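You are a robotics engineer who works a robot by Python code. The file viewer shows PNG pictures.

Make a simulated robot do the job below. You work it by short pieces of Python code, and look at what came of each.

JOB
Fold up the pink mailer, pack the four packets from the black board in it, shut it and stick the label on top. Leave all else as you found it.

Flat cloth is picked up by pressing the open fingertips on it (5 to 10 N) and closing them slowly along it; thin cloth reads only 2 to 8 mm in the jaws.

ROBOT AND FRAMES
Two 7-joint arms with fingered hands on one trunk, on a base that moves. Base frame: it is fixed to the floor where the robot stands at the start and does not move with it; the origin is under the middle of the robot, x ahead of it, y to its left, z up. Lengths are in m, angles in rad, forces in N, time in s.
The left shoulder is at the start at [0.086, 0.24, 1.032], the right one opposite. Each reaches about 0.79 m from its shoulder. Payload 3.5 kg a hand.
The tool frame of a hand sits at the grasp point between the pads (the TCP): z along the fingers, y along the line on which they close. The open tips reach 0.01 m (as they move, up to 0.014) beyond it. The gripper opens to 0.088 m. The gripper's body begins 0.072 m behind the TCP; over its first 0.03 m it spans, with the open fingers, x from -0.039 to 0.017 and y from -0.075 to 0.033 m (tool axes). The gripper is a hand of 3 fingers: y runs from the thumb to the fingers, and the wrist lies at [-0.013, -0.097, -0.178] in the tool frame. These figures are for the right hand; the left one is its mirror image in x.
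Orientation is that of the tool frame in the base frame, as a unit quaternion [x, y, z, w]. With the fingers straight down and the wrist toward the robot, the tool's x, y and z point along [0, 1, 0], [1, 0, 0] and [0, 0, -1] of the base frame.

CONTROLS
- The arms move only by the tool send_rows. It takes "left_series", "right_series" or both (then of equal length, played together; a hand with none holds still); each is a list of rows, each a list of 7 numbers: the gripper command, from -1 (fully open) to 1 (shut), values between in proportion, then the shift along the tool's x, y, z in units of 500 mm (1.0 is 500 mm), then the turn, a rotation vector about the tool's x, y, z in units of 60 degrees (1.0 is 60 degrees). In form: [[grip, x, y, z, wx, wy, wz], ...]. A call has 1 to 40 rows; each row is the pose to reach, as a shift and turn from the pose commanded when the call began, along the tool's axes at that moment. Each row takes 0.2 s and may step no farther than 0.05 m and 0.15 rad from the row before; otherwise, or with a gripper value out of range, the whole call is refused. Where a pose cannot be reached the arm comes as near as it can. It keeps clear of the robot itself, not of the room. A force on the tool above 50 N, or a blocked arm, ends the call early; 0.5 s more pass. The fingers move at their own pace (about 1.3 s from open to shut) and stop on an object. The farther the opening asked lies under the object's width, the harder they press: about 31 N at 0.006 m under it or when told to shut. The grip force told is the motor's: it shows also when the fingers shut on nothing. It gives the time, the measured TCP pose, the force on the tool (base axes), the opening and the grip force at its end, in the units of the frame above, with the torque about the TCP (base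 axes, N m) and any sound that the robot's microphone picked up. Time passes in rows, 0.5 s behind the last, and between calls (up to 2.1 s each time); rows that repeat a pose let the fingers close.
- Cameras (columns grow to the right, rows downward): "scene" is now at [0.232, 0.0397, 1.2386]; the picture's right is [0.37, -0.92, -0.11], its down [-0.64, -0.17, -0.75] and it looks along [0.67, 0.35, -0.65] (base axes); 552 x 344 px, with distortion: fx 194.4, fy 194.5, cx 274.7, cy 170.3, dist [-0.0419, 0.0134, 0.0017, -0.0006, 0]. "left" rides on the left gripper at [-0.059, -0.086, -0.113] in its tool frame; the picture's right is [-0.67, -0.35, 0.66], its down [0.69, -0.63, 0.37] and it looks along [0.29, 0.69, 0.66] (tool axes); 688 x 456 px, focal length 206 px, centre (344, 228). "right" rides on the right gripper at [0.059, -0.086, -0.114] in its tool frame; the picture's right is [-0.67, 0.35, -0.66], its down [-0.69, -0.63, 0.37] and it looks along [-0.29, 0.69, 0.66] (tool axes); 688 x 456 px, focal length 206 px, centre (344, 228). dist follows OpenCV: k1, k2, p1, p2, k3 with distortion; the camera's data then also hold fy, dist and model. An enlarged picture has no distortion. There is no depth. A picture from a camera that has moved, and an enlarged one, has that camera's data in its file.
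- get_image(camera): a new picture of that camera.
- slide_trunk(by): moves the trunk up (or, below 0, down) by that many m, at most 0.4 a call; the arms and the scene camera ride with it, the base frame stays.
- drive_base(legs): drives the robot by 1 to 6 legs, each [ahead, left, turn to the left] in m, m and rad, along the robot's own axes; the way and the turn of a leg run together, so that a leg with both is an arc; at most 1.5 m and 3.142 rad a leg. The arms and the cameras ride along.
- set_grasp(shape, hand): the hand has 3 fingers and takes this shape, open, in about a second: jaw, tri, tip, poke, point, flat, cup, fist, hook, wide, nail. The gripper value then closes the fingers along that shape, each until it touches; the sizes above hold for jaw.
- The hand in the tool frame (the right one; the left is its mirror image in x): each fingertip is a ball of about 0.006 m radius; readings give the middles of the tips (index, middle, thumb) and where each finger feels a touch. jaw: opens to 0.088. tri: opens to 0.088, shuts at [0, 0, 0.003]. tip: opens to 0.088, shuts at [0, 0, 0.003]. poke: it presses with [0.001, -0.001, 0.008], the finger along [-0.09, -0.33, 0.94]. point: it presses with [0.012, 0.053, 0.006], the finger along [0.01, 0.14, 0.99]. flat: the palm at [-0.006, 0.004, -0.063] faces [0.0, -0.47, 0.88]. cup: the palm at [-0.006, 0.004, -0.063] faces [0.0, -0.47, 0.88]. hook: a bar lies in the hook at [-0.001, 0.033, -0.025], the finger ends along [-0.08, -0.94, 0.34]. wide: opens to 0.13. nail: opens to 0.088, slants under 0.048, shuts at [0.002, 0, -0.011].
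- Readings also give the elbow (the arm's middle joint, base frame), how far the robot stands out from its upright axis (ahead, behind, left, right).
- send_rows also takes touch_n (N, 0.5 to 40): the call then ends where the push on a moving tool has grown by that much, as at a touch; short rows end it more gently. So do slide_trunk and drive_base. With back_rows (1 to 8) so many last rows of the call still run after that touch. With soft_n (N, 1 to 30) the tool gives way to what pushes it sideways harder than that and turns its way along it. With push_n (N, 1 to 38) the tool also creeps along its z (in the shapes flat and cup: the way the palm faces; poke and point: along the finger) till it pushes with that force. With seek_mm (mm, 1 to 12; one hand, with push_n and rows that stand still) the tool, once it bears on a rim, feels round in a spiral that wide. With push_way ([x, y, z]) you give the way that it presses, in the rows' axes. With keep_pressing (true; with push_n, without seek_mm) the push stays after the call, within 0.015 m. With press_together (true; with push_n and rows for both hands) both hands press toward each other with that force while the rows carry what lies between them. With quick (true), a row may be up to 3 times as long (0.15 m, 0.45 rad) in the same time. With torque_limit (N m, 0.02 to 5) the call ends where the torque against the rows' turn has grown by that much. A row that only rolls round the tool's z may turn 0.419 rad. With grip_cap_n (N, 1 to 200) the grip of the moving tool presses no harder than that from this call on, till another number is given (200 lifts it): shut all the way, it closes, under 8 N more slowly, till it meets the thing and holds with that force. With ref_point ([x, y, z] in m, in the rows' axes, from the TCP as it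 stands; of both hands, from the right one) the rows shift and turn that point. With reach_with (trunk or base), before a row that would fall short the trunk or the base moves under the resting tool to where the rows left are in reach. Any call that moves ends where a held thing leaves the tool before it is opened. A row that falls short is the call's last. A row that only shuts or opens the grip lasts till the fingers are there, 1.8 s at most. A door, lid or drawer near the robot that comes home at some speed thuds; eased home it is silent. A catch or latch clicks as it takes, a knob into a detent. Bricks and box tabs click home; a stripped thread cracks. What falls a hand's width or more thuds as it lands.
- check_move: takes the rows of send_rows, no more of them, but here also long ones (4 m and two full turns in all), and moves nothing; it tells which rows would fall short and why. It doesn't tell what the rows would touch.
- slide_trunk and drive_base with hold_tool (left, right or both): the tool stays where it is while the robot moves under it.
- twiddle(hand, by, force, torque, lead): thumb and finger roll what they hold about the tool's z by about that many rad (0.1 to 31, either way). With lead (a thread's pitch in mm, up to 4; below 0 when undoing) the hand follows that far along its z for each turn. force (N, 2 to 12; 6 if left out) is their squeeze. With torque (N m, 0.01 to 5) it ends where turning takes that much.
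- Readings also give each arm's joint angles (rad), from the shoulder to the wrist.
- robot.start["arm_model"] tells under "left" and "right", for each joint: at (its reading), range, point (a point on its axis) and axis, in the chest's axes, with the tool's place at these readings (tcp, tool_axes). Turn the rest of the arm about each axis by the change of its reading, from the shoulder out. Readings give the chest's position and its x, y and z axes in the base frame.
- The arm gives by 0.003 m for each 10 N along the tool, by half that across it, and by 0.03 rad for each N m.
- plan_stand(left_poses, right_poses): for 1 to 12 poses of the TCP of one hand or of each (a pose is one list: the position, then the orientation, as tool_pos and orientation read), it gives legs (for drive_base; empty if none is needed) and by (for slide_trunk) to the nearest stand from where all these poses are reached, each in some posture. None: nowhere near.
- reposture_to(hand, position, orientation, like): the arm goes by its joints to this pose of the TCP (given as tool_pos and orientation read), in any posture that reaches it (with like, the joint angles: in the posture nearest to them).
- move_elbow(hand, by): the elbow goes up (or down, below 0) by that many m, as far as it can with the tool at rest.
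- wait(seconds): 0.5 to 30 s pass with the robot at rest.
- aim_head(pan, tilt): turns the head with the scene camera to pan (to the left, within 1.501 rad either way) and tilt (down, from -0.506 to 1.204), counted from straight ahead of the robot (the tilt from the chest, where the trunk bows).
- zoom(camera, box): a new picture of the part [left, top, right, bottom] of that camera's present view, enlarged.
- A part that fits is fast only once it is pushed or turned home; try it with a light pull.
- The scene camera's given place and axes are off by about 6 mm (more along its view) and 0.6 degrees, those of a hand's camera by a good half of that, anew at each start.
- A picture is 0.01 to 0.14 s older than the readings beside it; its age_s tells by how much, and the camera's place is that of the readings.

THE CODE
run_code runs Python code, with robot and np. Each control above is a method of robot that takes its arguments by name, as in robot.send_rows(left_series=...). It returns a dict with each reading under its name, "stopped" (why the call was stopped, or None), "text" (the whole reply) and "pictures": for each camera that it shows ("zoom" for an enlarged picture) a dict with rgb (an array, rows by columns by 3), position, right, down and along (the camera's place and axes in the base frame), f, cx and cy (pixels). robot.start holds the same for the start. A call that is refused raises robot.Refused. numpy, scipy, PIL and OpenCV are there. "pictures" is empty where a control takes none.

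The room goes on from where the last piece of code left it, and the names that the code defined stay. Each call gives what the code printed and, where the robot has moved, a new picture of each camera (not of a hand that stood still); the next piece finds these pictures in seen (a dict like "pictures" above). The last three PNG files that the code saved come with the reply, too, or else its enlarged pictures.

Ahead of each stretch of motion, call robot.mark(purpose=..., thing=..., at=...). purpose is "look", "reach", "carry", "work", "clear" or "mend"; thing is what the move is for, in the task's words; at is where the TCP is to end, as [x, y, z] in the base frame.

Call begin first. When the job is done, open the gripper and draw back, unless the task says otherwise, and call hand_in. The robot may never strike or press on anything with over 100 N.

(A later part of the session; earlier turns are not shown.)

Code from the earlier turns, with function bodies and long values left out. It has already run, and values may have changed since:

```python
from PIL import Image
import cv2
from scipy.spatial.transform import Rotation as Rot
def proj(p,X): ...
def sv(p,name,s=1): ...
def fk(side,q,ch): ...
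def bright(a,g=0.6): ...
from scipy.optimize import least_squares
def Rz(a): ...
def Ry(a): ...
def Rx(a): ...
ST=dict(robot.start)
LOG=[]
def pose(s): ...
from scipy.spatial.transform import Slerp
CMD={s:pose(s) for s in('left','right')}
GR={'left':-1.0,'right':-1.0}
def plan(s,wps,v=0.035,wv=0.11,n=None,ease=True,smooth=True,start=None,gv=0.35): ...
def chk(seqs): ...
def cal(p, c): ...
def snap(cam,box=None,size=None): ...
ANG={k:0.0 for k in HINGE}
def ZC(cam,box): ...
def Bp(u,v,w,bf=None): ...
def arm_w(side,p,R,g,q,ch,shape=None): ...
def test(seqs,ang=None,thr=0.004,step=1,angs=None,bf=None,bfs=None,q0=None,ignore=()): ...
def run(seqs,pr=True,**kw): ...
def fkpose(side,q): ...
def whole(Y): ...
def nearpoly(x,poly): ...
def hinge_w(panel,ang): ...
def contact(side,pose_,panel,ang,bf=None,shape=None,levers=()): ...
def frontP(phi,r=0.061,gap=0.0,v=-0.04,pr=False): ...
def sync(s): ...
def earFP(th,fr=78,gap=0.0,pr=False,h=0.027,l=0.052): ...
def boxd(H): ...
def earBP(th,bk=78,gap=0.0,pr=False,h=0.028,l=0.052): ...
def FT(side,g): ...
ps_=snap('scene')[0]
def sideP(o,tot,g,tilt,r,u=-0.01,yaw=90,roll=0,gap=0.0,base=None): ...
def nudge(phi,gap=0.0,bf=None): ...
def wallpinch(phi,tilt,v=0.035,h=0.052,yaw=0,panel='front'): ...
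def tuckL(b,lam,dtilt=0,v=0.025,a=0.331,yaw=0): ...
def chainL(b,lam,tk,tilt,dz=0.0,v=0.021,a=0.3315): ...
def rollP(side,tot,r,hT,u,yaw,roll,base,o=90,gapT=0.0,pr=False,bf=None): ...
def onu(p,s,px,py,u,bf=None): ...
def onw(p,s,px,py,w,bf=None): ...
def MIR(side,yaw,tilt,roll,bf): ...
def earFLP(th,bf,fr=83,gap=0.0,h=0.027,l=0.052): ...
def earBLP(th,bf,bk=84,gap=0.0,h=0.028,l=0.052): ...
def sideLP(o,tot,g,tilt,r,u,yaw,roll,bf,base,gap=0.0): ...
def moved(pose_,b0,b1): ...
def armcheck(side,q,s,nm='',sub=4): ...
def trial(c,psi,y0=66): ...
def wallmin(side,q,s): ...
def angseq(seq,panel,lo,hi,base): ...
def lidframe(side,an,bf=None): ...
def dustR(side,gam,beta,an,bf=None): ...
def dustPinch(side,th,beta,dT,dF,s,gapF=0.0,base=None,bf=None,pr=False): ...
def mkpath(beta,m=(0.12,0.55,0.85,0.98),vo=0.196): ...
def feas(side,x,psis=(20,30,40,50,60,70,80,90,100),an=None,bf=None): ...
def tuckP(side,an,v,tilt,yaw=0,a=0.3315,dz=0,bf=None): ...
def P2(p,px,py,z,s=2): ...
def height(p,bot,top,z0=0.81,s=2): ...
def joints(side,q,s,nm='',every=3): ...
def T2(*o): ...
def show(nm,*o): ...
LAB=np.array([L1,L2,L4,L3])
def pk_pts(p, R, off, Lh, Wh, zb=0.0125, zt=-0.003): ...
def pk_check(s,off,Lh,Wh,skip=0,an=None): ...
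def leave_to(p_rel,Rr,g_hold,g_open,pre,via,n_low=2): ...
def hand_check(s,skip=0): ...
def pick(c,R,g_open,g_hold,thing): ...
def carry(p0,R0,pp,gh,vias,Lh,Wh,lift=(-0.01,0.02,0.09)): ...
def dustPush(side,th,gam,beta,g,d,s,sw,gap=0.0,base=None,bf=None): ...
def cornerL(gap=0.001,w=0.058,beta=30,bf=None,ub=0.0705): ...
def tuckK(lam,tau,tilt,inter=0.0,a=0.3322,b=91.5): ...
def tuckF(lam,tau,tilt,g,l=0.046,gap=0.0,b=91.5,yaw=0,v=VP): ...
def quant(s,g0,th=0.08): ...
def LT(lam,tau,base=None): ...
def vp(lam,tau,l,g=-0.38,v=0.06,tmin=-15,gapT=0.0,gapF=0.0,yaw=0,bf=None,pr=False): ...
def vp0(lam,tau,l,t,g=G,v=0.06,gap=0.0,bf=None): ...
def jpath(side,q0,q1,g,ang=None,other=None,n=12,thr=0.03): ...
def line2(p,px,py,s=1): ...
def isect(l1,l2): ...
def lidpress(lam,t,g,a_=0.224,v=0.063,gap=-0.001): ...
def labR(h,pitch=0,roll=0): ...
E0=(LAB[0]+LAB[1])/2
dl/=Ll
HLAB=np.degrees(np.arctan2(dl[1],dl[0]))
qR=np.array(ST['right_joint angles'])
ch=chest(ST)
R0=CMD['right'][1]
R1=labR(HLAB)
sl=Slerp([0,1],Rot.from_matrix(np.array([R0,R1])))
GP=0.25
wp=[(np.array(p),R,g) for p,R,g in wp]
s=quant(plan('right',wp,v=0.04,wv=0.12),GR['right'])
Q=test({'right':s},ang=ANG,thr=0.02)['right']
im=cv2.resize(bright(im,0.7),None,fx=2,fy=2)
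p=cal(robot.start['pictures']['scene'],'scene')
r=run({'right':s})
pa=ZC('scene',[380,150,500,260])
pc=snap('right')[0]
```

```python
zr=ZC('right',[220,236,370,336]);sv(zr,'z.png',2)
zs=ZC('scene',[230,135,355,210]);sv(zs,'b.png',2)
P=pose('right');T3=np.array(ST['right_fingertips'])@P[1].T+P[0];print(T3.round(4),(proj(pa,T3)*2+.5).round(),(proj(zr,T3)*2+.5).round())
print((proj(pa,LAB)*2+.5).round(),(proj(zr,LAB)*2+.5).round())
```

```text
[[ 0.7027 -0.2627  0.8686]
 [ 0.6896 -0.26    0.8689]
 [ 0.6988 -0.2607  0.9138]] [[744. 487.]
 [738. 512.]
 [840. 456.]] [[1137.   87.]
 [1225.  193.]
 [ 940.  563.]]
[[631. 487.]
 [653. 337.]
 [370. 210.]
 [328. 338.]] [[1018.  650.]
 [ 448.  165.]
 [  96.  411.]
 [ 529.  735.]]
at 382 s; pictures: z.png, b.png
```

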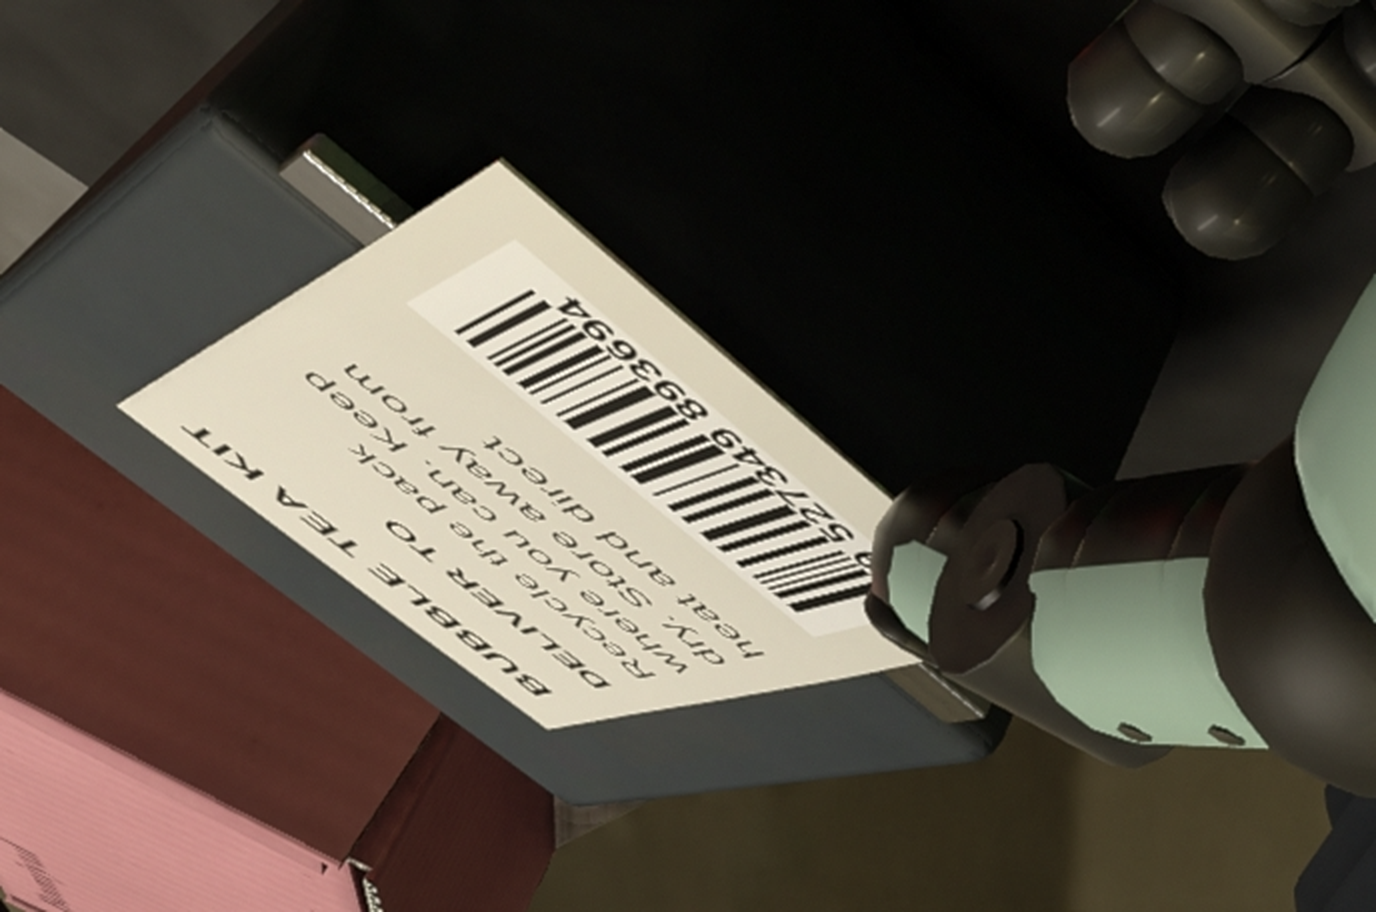

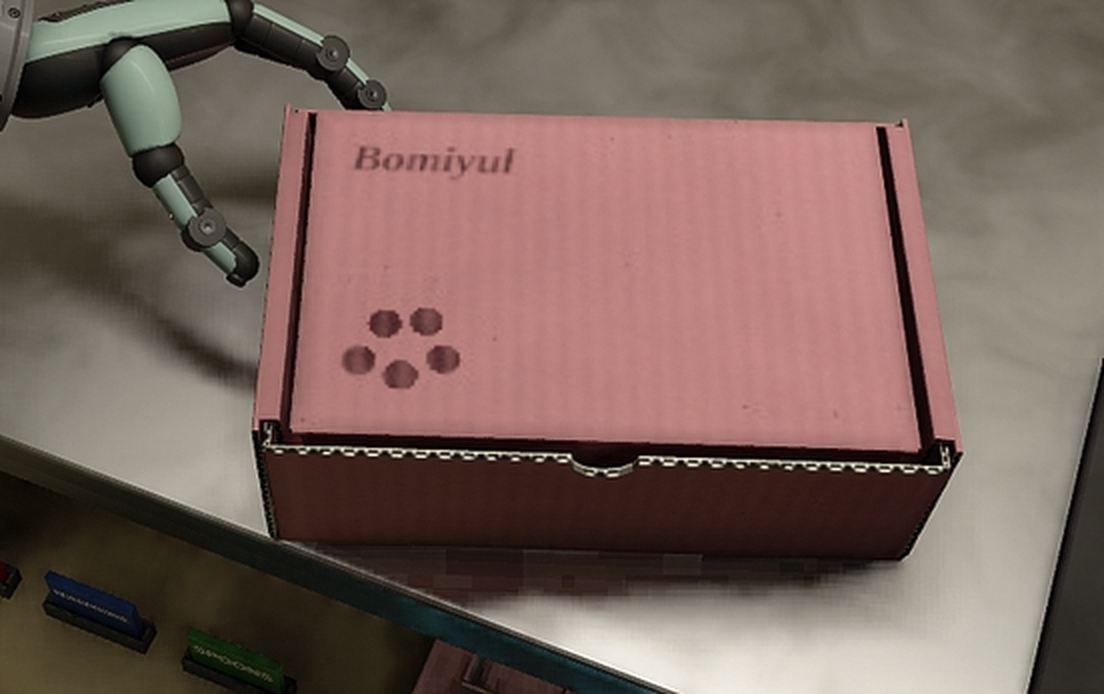

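```python
c1_=show('far barcode',(pa,655,341),(zr,499,160));c2_=show('far title',(pa,370,210),(zr,117,406));c3_=show('near title',(pa,328,339),(zr,550,729))
b1=show('bar far',(pa,595,290),(zr,306,149));b2=show('bar near',(pa,556,479),(zr,987,715))
c0_=P2(pa,631,490,c1_[2]);print(c0_.round(4),(c1_+c3_-c2_).round(4))
# pose from the hand camera alone (known size)
def labfit(obs,x0,size=(0.076,0.114),flat=True):
    C=np.array([[-1,0],[1,0],[1,1],[-1,1]])*[size[0]/2,size[1]]
    def mk(x):
        R=Rz(x[3]-90)@(np.eye(3) if flat else Rx(x[4])@Ry(x[5]));return x[:3]+np.c_[C,np.zeros(4)]@R.T
    def f(x):
        X=mk(x);return np.concatenate([(proj(p,X[i])[0]-[(px+.5)/2-.5,(py+.5)/2-.5])/p['f']*np.linalg.norm(X[i]-p['position'])*1000 for p,i,px,py in obs])
    s=least_squares(f,x0,x_scale=[.001]*3+[1]*(len(x0)-3));print(s.x.round(4),np.abs(s.fun).max().round(2));return s.x,mk(s.x)
oR=[(zr,1,499,160),(zr,2,117,406),(zr,3,550,729)];oS=[(pa,0,631,490),(pa,1,655,341),(pa,2,370,210),(pa,3,328,339)]
labfit(oR,np.r_[E0,HLAB]);labfit(oS,np.r_[E0,HLAB]);x,X=labfit(oR+oS,np.r_[E0,HLAB]);labfit(oR+oS,np.r_[E0,HLAB,0,0],flat=False)
d=np.array([np.cos(np.radians(x[3])),np.sin(np.radians(x[3])),0]);print('bar from end',(b1-x[:3])@d,(b2-x[:3])@d)
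print('cmd',CMD['right'][0].round(4),'meas',pose('right')[0].round(4),np.degrees(Rot.from_matrix(pose('right')[1]@CMD['right'][1].T).as_rotvec()).round(2))
```

```text
far barcode [ 0.7401 -0.2172  0.8879] [0.0015, 0.0015]
far title [ 0.7522 -0.1031  0.8887] [0.0012, 0.0012]
near title [ 0.6767 -0.0954  0.8883] [0.0011, 0.0011]
bar far [ 0.7546 -0.1942  0.8878] [0.0019, 0.0019]
bar near [ 0.6559 -0.1838  0.8873] [0.0013, 0.0013]
[ 0.6657 -0.2091  0.8879] [ 0.6646 -0.2095  0.8875]
[ 0.7012 -0.2153  0.8885 83.6675] 0.55
[ 0.7023 -0.2118  0.8899 83.8295] 0.28
[ 0.7027 -0.2128  0.8883 83.9682] 2.4
[ 0.7027 -0.2128  0.8882 83.9864  0.0716  0.017 ] 2.36
bar from end 0.023912432380301923 0.023864290958881318
cmd [ 0.6988 -0.2614  0.8896] meas [ 0.6979 -0.264   0.8905] [-0.09 -0.24  0.01]
at 382 s; pictures: none, as the robot has not moved
```

```python
E1=np.array([0.7018,-0.2143,0.8882]);HLAB=83.8;dl=np.array([np.cos(np.radians(HLAB)),np.sin(np.radians(HLAB)),0]);R1=labR(HLAB)
off=pose('right')[0]-CMD['right'][0]
tg=E1+dl*0.009-[0,0,0.0005]-off*0.5
s=plan('right',[(tg-dl*0.02,R1,GP),(tg,R1,GP)],v=0.006,ease=False)
joints('right',ST['right_joint angles'],s)
r=run({'right':s},touch_n=4)
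P=pose('right');print('depth',(P[0]-E1)@dl,(P[0]-E1).round(4))
pa=ZC('scene',[400,175,480,240]);zr=ZC('right',[220,200,420,340])
sv(pa,'a.png',2);sv(zr,'z.png',2)
```

```text
n 10 end [-0.34  0.72  0.62  1.74  2.34 -1.82  2.35] elb [ 0.38 -0.38  0.97] margin 0.4 j 5 dq 0.02 {'dispenser': 15, 'label': 14, 'board': 14, 'card': 199}
t 385.7 stopped: None
  left [0.6656, 0.3279, 0.8593] F [-0.3, 0.1, 0.1] M [0.01, 0.02, -0.02] w 0.0655 0.0 elb [0.3175, 0.4584, 0.9811] q [0.86, 0.44, -0.55, 0.99, 2.26, -1.36, 0.16]
  right [0.7023, -0.2029, 0.8885] F [0.3, 0.6, -0.2] M [0.0, 0.02, 0.01] w 0.0318 0.1 elb [0.3801, -0.3779, 0.9693] q [-0.35, 0.72, 0.63, 1.75, 2.34, -1.82, 2.35]
  | right joints allow a turn about the tool's z of: [0.698, -2.443]
  | stops so far: 1
depth 0.011387320667137407 [0.0005 0.0114 0.0003]
at 386 s; pictures: scene, right, a.png, z.png
```

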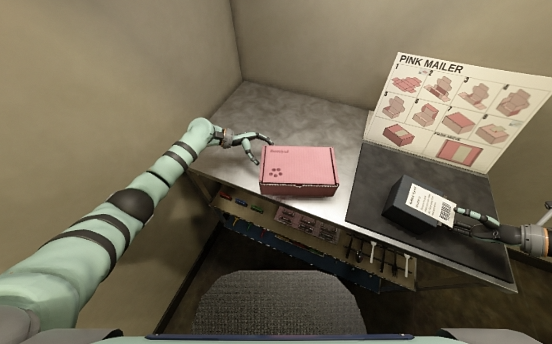

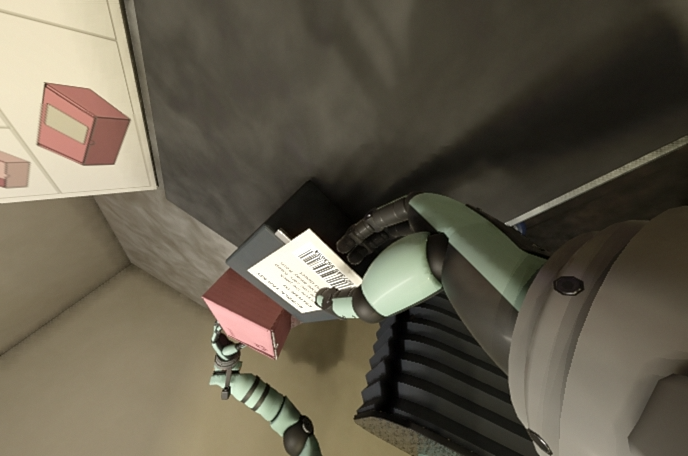

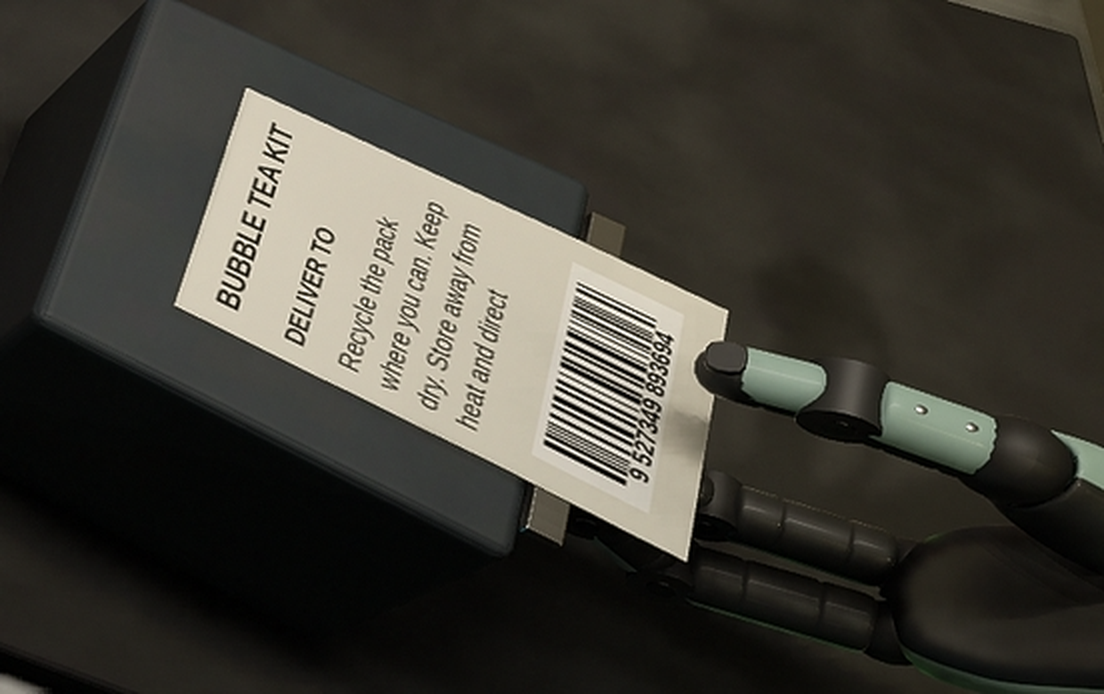

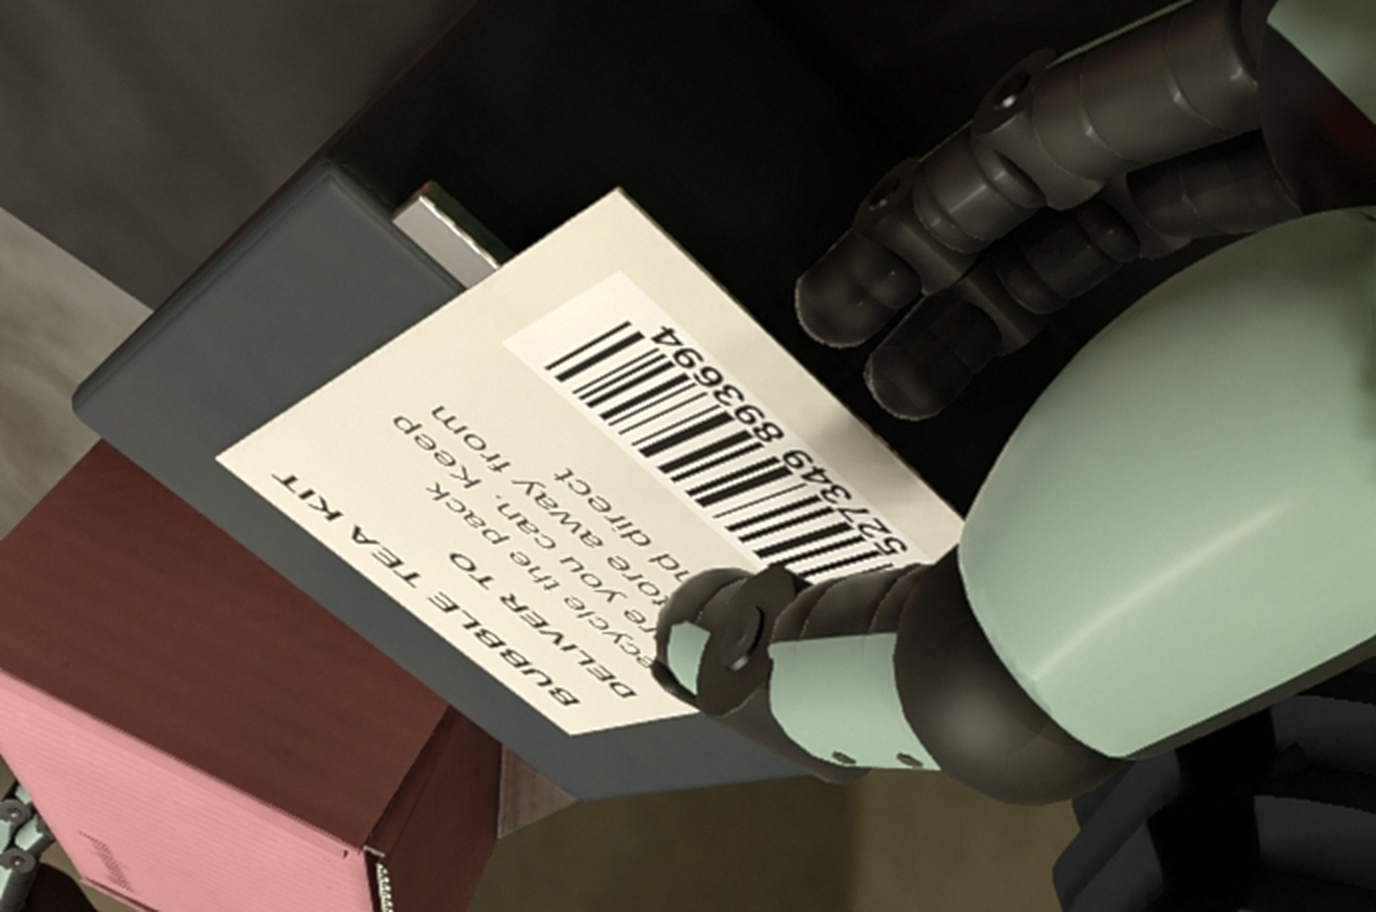

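```python
x,X=labfit([(zr,1,618,190),(zr,2,215,459),(zr,3,570,735)],np.r_[E1,HLAB])
P=pose('right');print('label end in tool',(P[1].T@(x[:3]-P[0])).round(4))
p,R=CMD['right'];p1=p-dl*0.0018-[0,0,0.0008]
s=[(p1,R,0.55),(p1,R,0.75),(p1,R,0.9),(p1,R,1.0),(p1,R,1.0)]
robot.mark(purpose='reach',thing='label',at=[float(x) for x in p1])
r=run({'right':s},grip_cap_n=12)
print([l for l in r['text'].split('\n') if 'right_fingertips' in l])
pa=ZC('scene',[400,175,480,240]);zr=ZC('right',[220,200,420,340])
sv(pa,'a.png',2);sv(zr,'z.png',2)
```

```text
[ 0.6992 -0.2136  0.8894 83.6538] 0.4
label end in tool [-0.0019 -0.0009 -0.011 ]
t 388.3 stopped: None
  left [0.6656, 0.328, 0.8593] F [0.3, 0.7, 0.3] M [-0.03, 0.01, -0.01] w 0.0655 0.0 elb [0.3175, 0.4584, 0.9811] q [0.86, 0.44, -0.55, 0.99, 2.26, -1.36, 0.16]
  right [0.7009, -0.2058, 0.8883] F [0.6, -0.5, 1.2] M [-0.01, -0.02, 0.0] w 0.0059 11.4 elb [0.3819, -0.3782, 0.9712] q [-0.35, 0.72, 0.63, 1.74, 2.35, -1.82, 2.34]
  | left_mean force: [0.03, 0.01, -0.02]
  | right_mean force: [0.1, -0.15, 0.21]
  | right_touch: [[0.0037, 0.0008, 0.001], [-0.0089, 0.001, 0.0018], [0.0001, -0.0001, 0.0011]]
  | right joints allow a turn about the tool's z of: [0.698, -2.443]
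  | stops so far: 1
['right_fingertips: [[0.0039, 0.0047, 0.0016], [-0.0092, 0.0055, 0.0022], [0.0008, -0.0041, 0.0015]]']
at 388 s; pictures: scene, right, a.png, z.png
```

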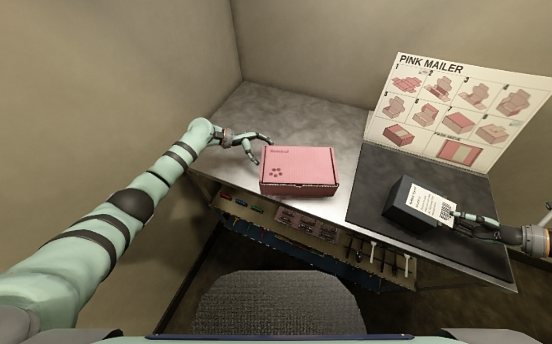

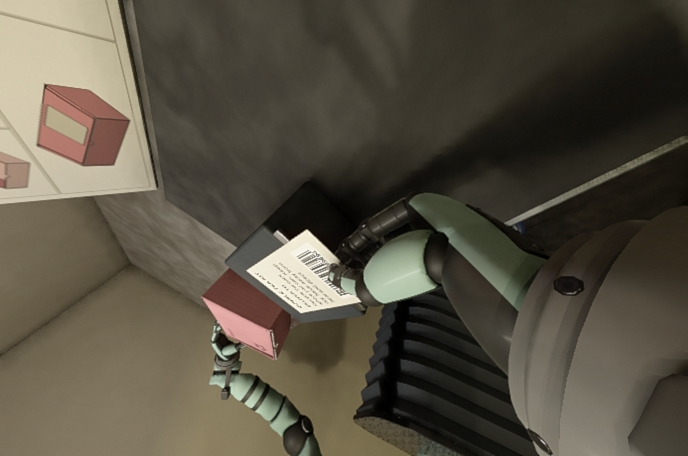

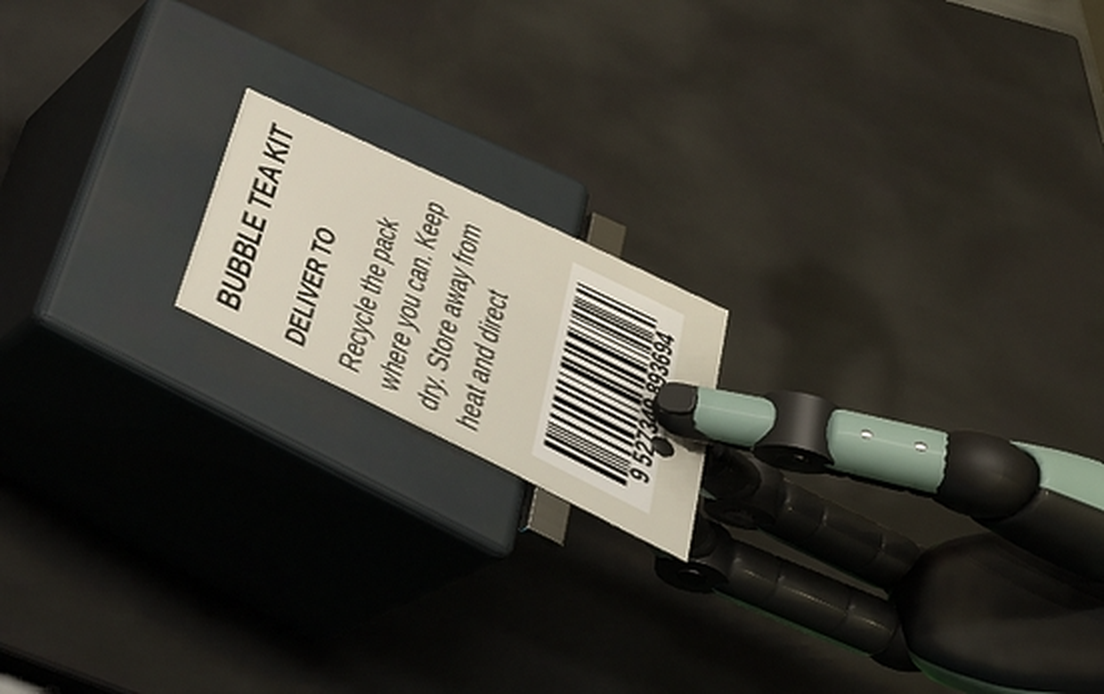

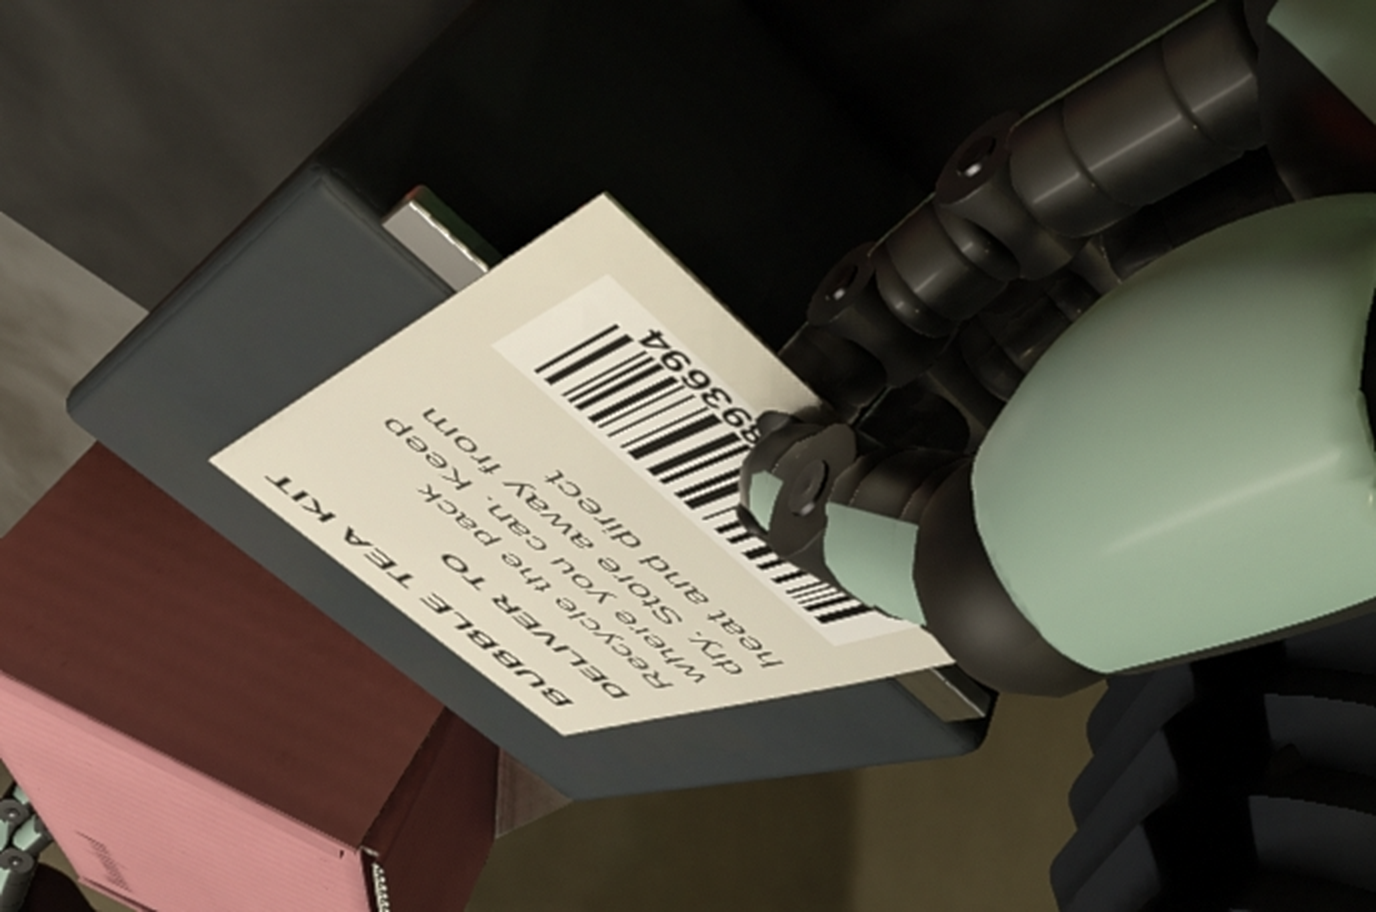

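```python
p,R=CMD['right']
s=plan('right',[(p-dl*0.008+[0,0,0.001],R,1.0),(p-dl*0.022+[0,0,0.008],R,1.0)],v=0.003,ease=False)
robot.mark(purpose='work',thing='label (draw it off the dispenser)',at=[float(x) for x in s[-1][0]])
r=run({'right':s},touch_n=7)
print([l for l in r['text'].split('\n') if 'right_fingertips' in l])
pa=ZC('scene',[400,175,480,240]);zr=ZC('right',[220,200,420,340])
sv(pa,'a.png',2);sv(zr,'z.png',2)
```

```text
t 389.4 stopped: stopped in row 3 (right hand): the force on the tool changed by as much as was asked; the commanded pose now lies on the row's line, as far along as the tool got
  left [0.6655, 0.3282, 0.8591] F [0.3, 0.6, -0.3] M [0.01, -0.01, -0.01] w 0.0655 0.0 elb [0.3175, 0.4584, 0.9811] q [0.86, 0.44, -0.55, 0.99, 2.26, -1.36, 0.16]
  right [0.7017, -0.2072, 0.8873] F [-0.1, 2.0, 0.7] M [0.02, -0.03, 0.0] w 0.004 11.8 elb [0.3809, -0.3817, 0.972] q [-0.36, 0.73, 0.63, 1.74, 2.35, -1.82, 2.34]
  | right_touch: [[0.0046, 0.0012, 0.0025], [-0.0101, 0.0007, 0.0018], [-0.0007, 0.0004, 0.0011]]
  | right joints allow a turn about the tool's z of: [0.698, -2.443]
  | stops so far: 1
  | stopped in row 3 (right hand): the force on the tool changed by as much as was asked; the commanded pose now lies on the row's line, as far along as the tool got
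['right_fingertips: [[0.0051, 0.0059, 0.002], [-0.0101, 0.0051, 0.0016], [0.0008, -0.0041, 0.0015]]']
at 389 s; pictures: scene, right, a.png, z.png
```

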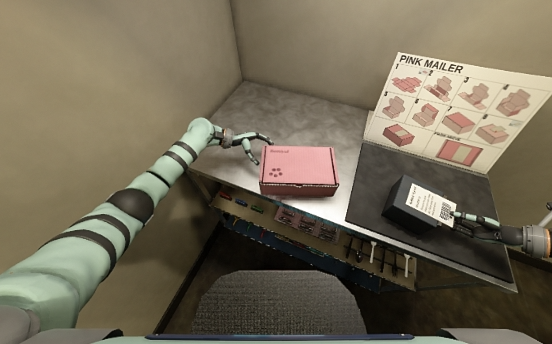

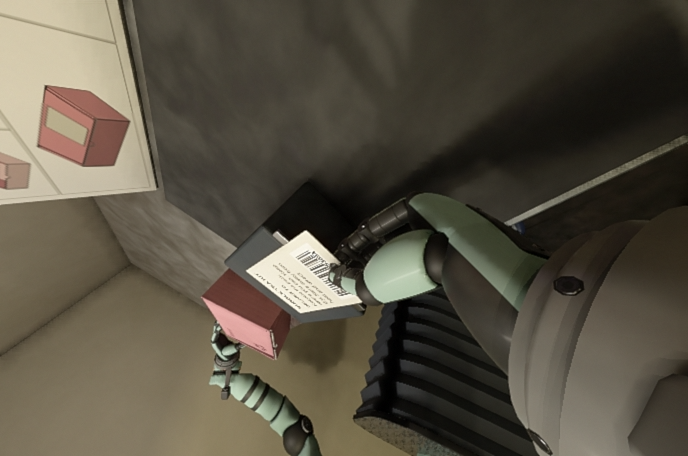

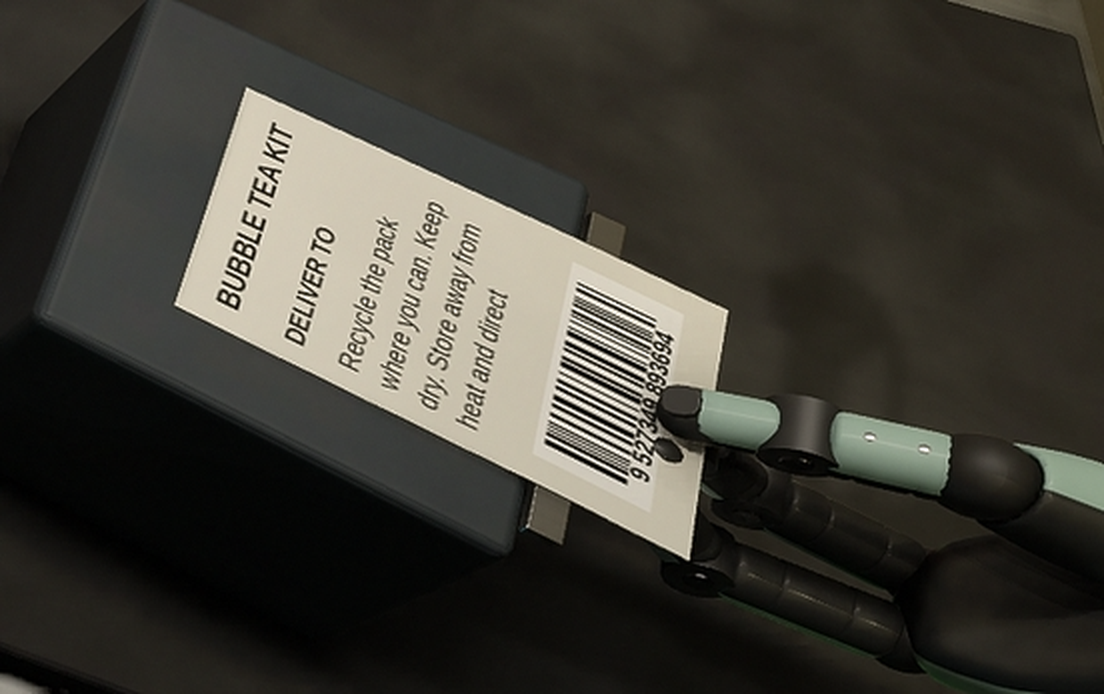

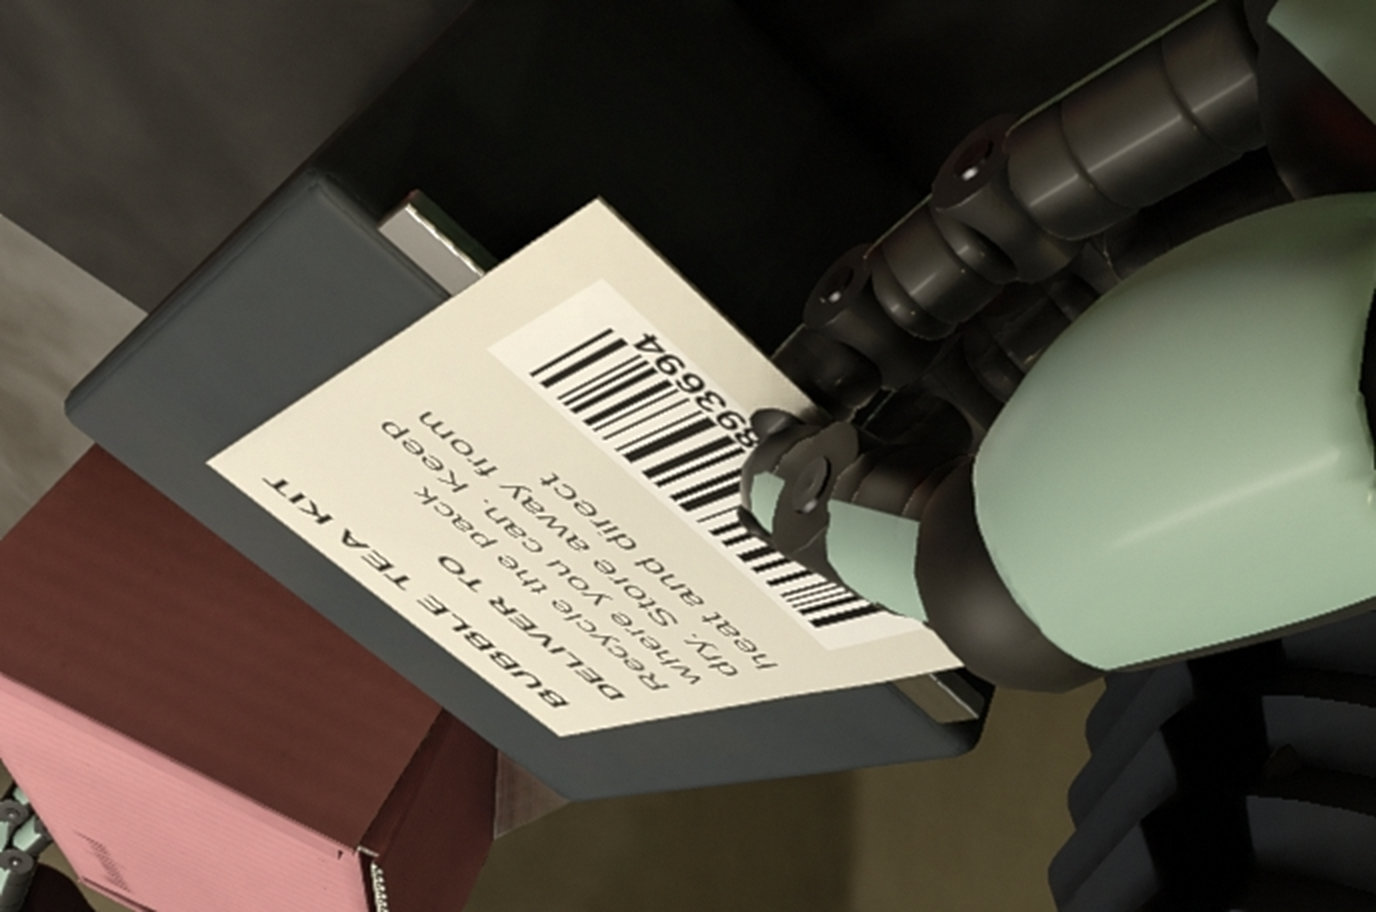

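```python
print(LOG[-1]['text'])
p,R=CMD['right'];print(p.round(4),pose('right')[0].round(4))
far=E1+dl*0.114;ax=np.cross(dl,[0,0,1.0])
def peel(a_):
    Q=Rot.from_rotvec(-ax*np.radians(a_)).as_matrix();return (far+Q@(p-far),Q@R,1.0)
s=[peel(a_) for a_ in np.arange(0.75,7.6,0.75)];print((s[-1][0]-p).round(4))
robot.mark(purpose='work',thing='label (peel it off the dispenser)',at=[float(x) for x in s[-1][0]])
r=run({'right':s},touch_n=7)
print([l for l in r['text'].split('\n') if 'right_fingertips' in l])
pa=ZC('scene',[400,175,480,240]);zr=ZC('right',[220,200,420,340])
sv(pa,'a.png',2);sv(zr,'z.png',2)
```

```text
time: 389.4
left_tool_pos: [0.6655, 0.3282, 0.8591]
left_orientation: [0.667, 0.552, -0.385, 0.319]
left_force: [0.3, 0.6, -0.3]
left_moment: [0.01, -0.01, -0.01]
left_grip_width: 0.0655
left_gripper_force: 0.0
left_shape: jaw
left_fingertips: [[-0.0049, 0.0398, 0.0026], [0.0091, 0.0393, 0.0024], [0.0, -0.0403, 0.0017]]
left_joint angles: [0.86, 0.435, -0.545, 0.99, 2.262, -1.356, 0.155]
left_elbow: [0.3175, 0.4584, 0.9811]
right_tool_pos: [0.7017, -0.2072, 0.8873]
right_orientation: [0.706, -0.038, 0.038, -0.706]
right_force: [-0.1, 2.0, 0.7]
right_moment: [0.02, -0.03, 0.0]
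right_grip_width: 0.004
right_gripper_force: 11.8
right_shape: jaw
right_fingertips: [[0.0051, 0.0059, 0.002], [-0.0101, 0.0051, 0.0016], [0.0008, -0.0041, 0.0015]]
right_touch: [[0.0046, 0.0012, 0.0025], [-0.0101, 0.0007, 0.0018], [-0.0007, 0.0004, 0.0011]]
right_joint angles: [-0.356, 0.728, 0.63, 1.737, 2.349, -1.815, 2.335]
right_elbow: [0.3809, -0.3817, 0.972]
right joints allow a turn about the tool's z of: [0.698, -2.443]
trunk travel left (down, up): [-0.245, 0.209]
robot x, y, heading: [0.2164, 0.0451, 0.487]
stands out: [0.609, 0.25, 0.391, 0.638]
chest position: [0.2248, 0.0485, 1.1688]
chest axes: [[0.8749, 0.4695, -0.1192], [-0.4728, 0.8812, 0.0005], [0.1053, 0.0559, 0.9929]]
head pan, tilt: [0.0, 0.85]
stops so far: 1
stopped in row 3 (right hand): the force on the tool changed by as much as was asked; the commanded pose now lies on the row's line, as far along as the tool got
[ 0.7017 -0.2072  0.8873] [ 0.7017 -0.2072  0.8873]
[0.0001 0.0008 0.014 ]
t 391.8 stopped: None
  left [0.6656, 0.3278, 0.8593] F [-0.4, -0.1, 0.3] M [-0.01, 0.0, 0.01] w 0.0655 0.1 elb [0.3175, 0.4584, 0.9811] q [0.86, 0.44, -0.55, 0.99, 2.26, -1.36, 0.16]
  right [0.7016, -0.2063, 0.9008] F [-0.2, 0.9, -0.3] M [0.03, -0.03, 0.01] w 0.0039 11.7 elb [0.3812, -0.3955, 0.9948] q [-0.4, 0.81, 0.64, 1.84, 2.28, -1.78, 2.44]
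  | right_touch: [[0.0057, 0.0007, 0.0023], [-0.0097, 0.0014, 0.0017], [-0.0003, 0.0005, 0.0006]]
  | right joints allow a turn about the tool's z of: [0.698, -2.443]
  | stops so far: 1
['right_fingertips: [[0.0055, 0.0036, 0.002], [-0.0101, 0.0051, 0.0016], [0.0008, -0.0041, 0.0015]]']
at 392 s; pictures: scene, right, a.png, z.png
```

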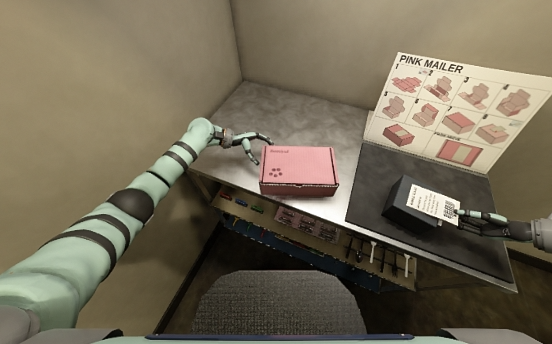

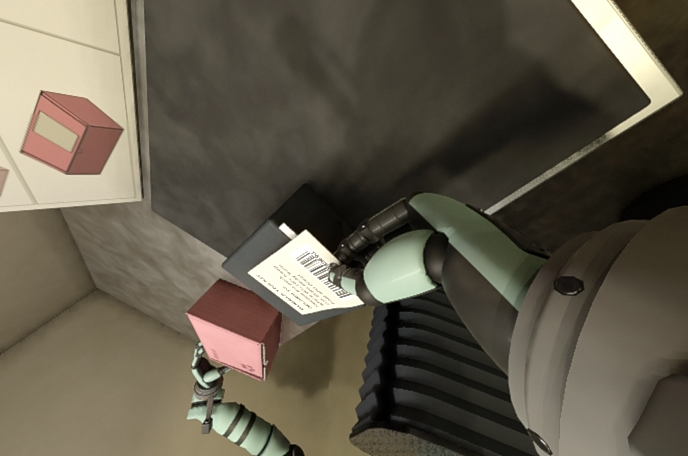

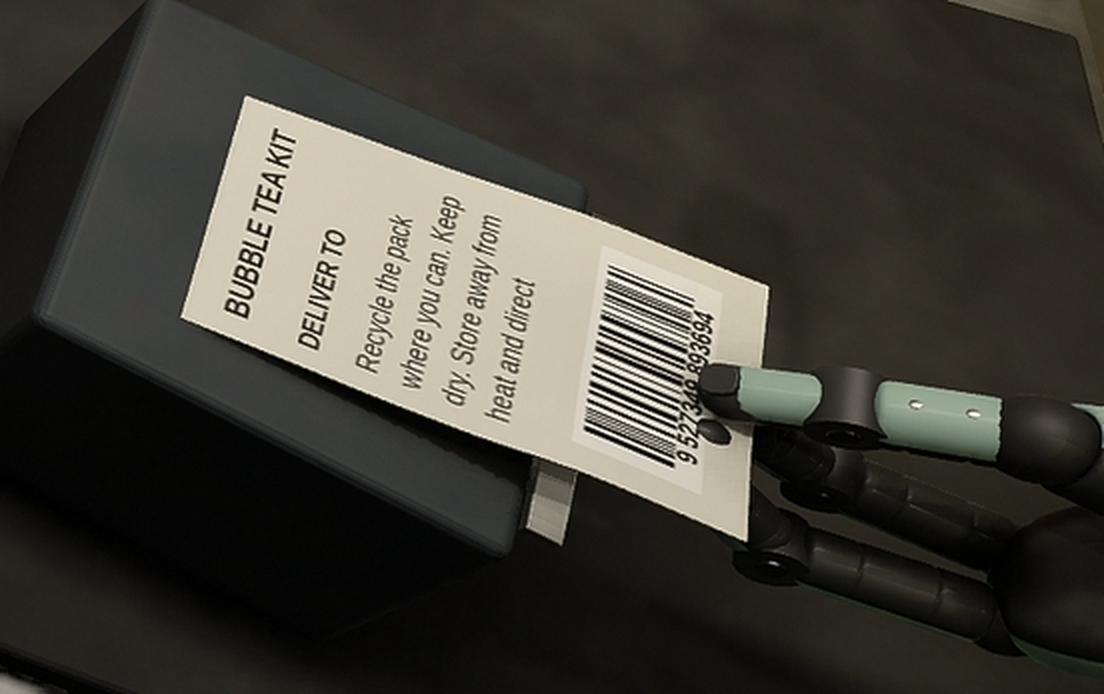

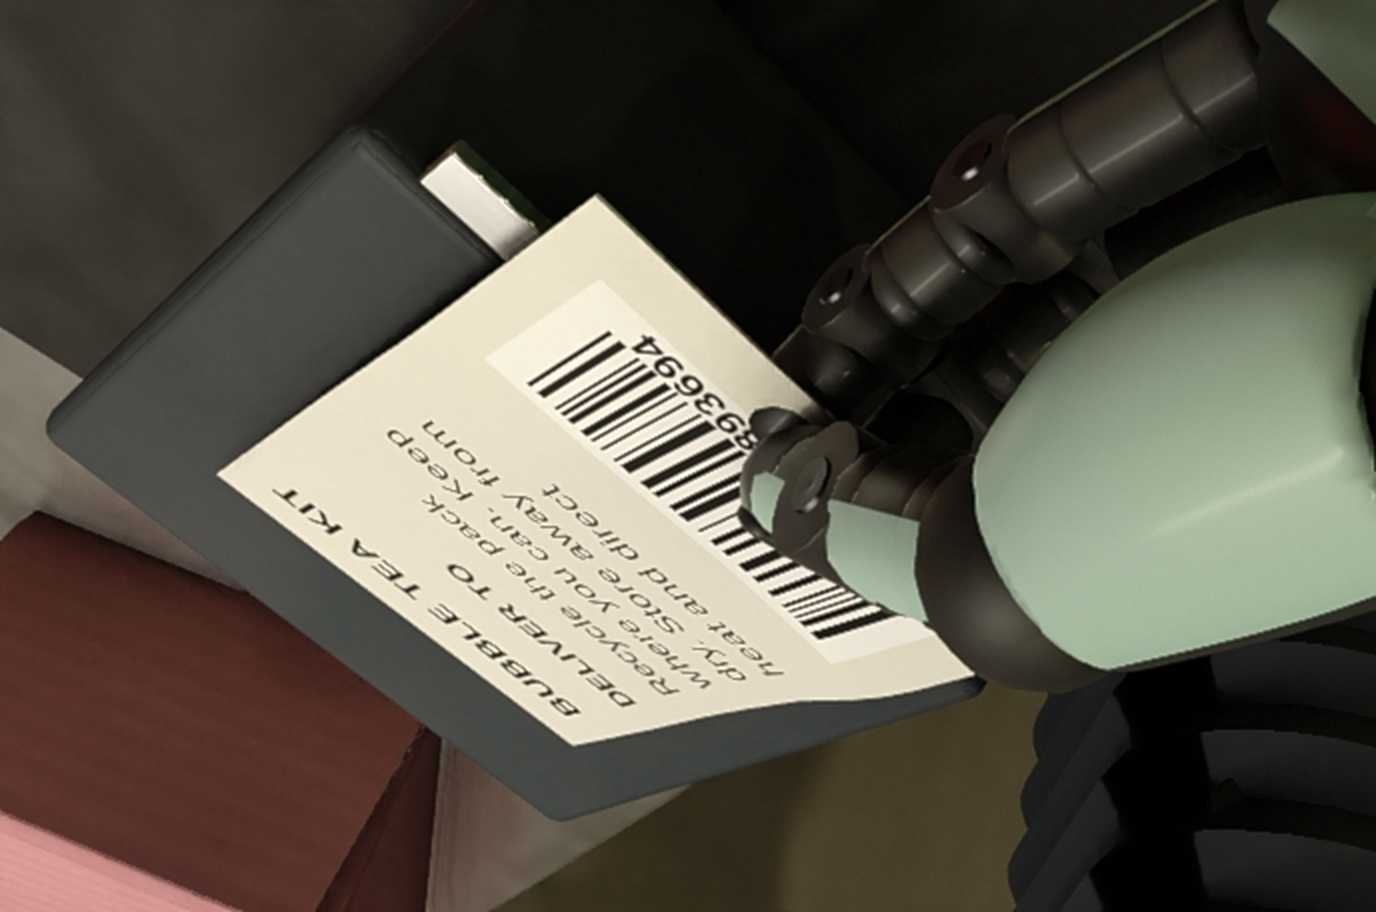

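```python
p,R=CMD['right']
s=plan('right',[(p+[0,0,0.02],R,1.0),(p+[0,0,0.08],labR(HLAB-2,3),1.0)],v=0.008,ease=False)
joints('right',ST['right_joint angles'],s)
robot.mark(purpose='carry',thing='label',at=[float(x) for x in Bp(-0.047,-0.021,0.108)])
r=run({'right':s})
pa=ZC('scene',[400,150,510,235]);zr=ZC('right',[200,190,420,350]);pb=snap('left')[0]
sv(pa,'a.png',2);sv(zr,'z.png',2)
uv=proj(pb,pose('right')[0]+dl*0.05)[0];print(uv)
zl=ZC('left',[int(uv[0]-58),int(uv[1]-38),int(uv[0]+57),int(uv[1]+38)]);sv(zl,'b.png',2)
```

```text
n 10 end [-0.47  0.91  0.77  1.93  2.46 -1.76  2.57] elb [ 0.39 -0.42  1.02] margin 0.4 j 5 dq 0.02 {'dispenser': 23, 'label': 0, 'board': 52, 'card': 198}
t 394.1 stopped: None
  left [0.6656, 0.3278, 0.8593] F [0.0, -0.4, -0.5] M [0.02, 0.0, 0.0] w 0.0655 0.0 elb [0.3175, 0.4584, 0.9811] q [0.86, 0.43, -0.55, 0.99, 2.26, -1.36, 0.16]
  right [0.701, -0.2081, 0.9809] F [-1.0, -0.7, 0.5] M [0.03, 0.02, 0.0] w 0.0039 12.1 elb [0.3852, -0.4169, 1.0275] q [-0.48, 0.91, 0.78, 1.92, 2.47, -1.76, 2.56]
  | right_touch: [[0.0048, 0.0017, 0.0016], [-0.0104, 0.0012, 0.0013], [-0.0002, 0.0008, 0.0016]]
  | right joints allow a turn about the tool's z of: [0.524, -2.618]
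  | stops so far: 1
[577.7362 137.3471]
at 394 s; pictures: scene, right, a.png, z.png, b.png
```

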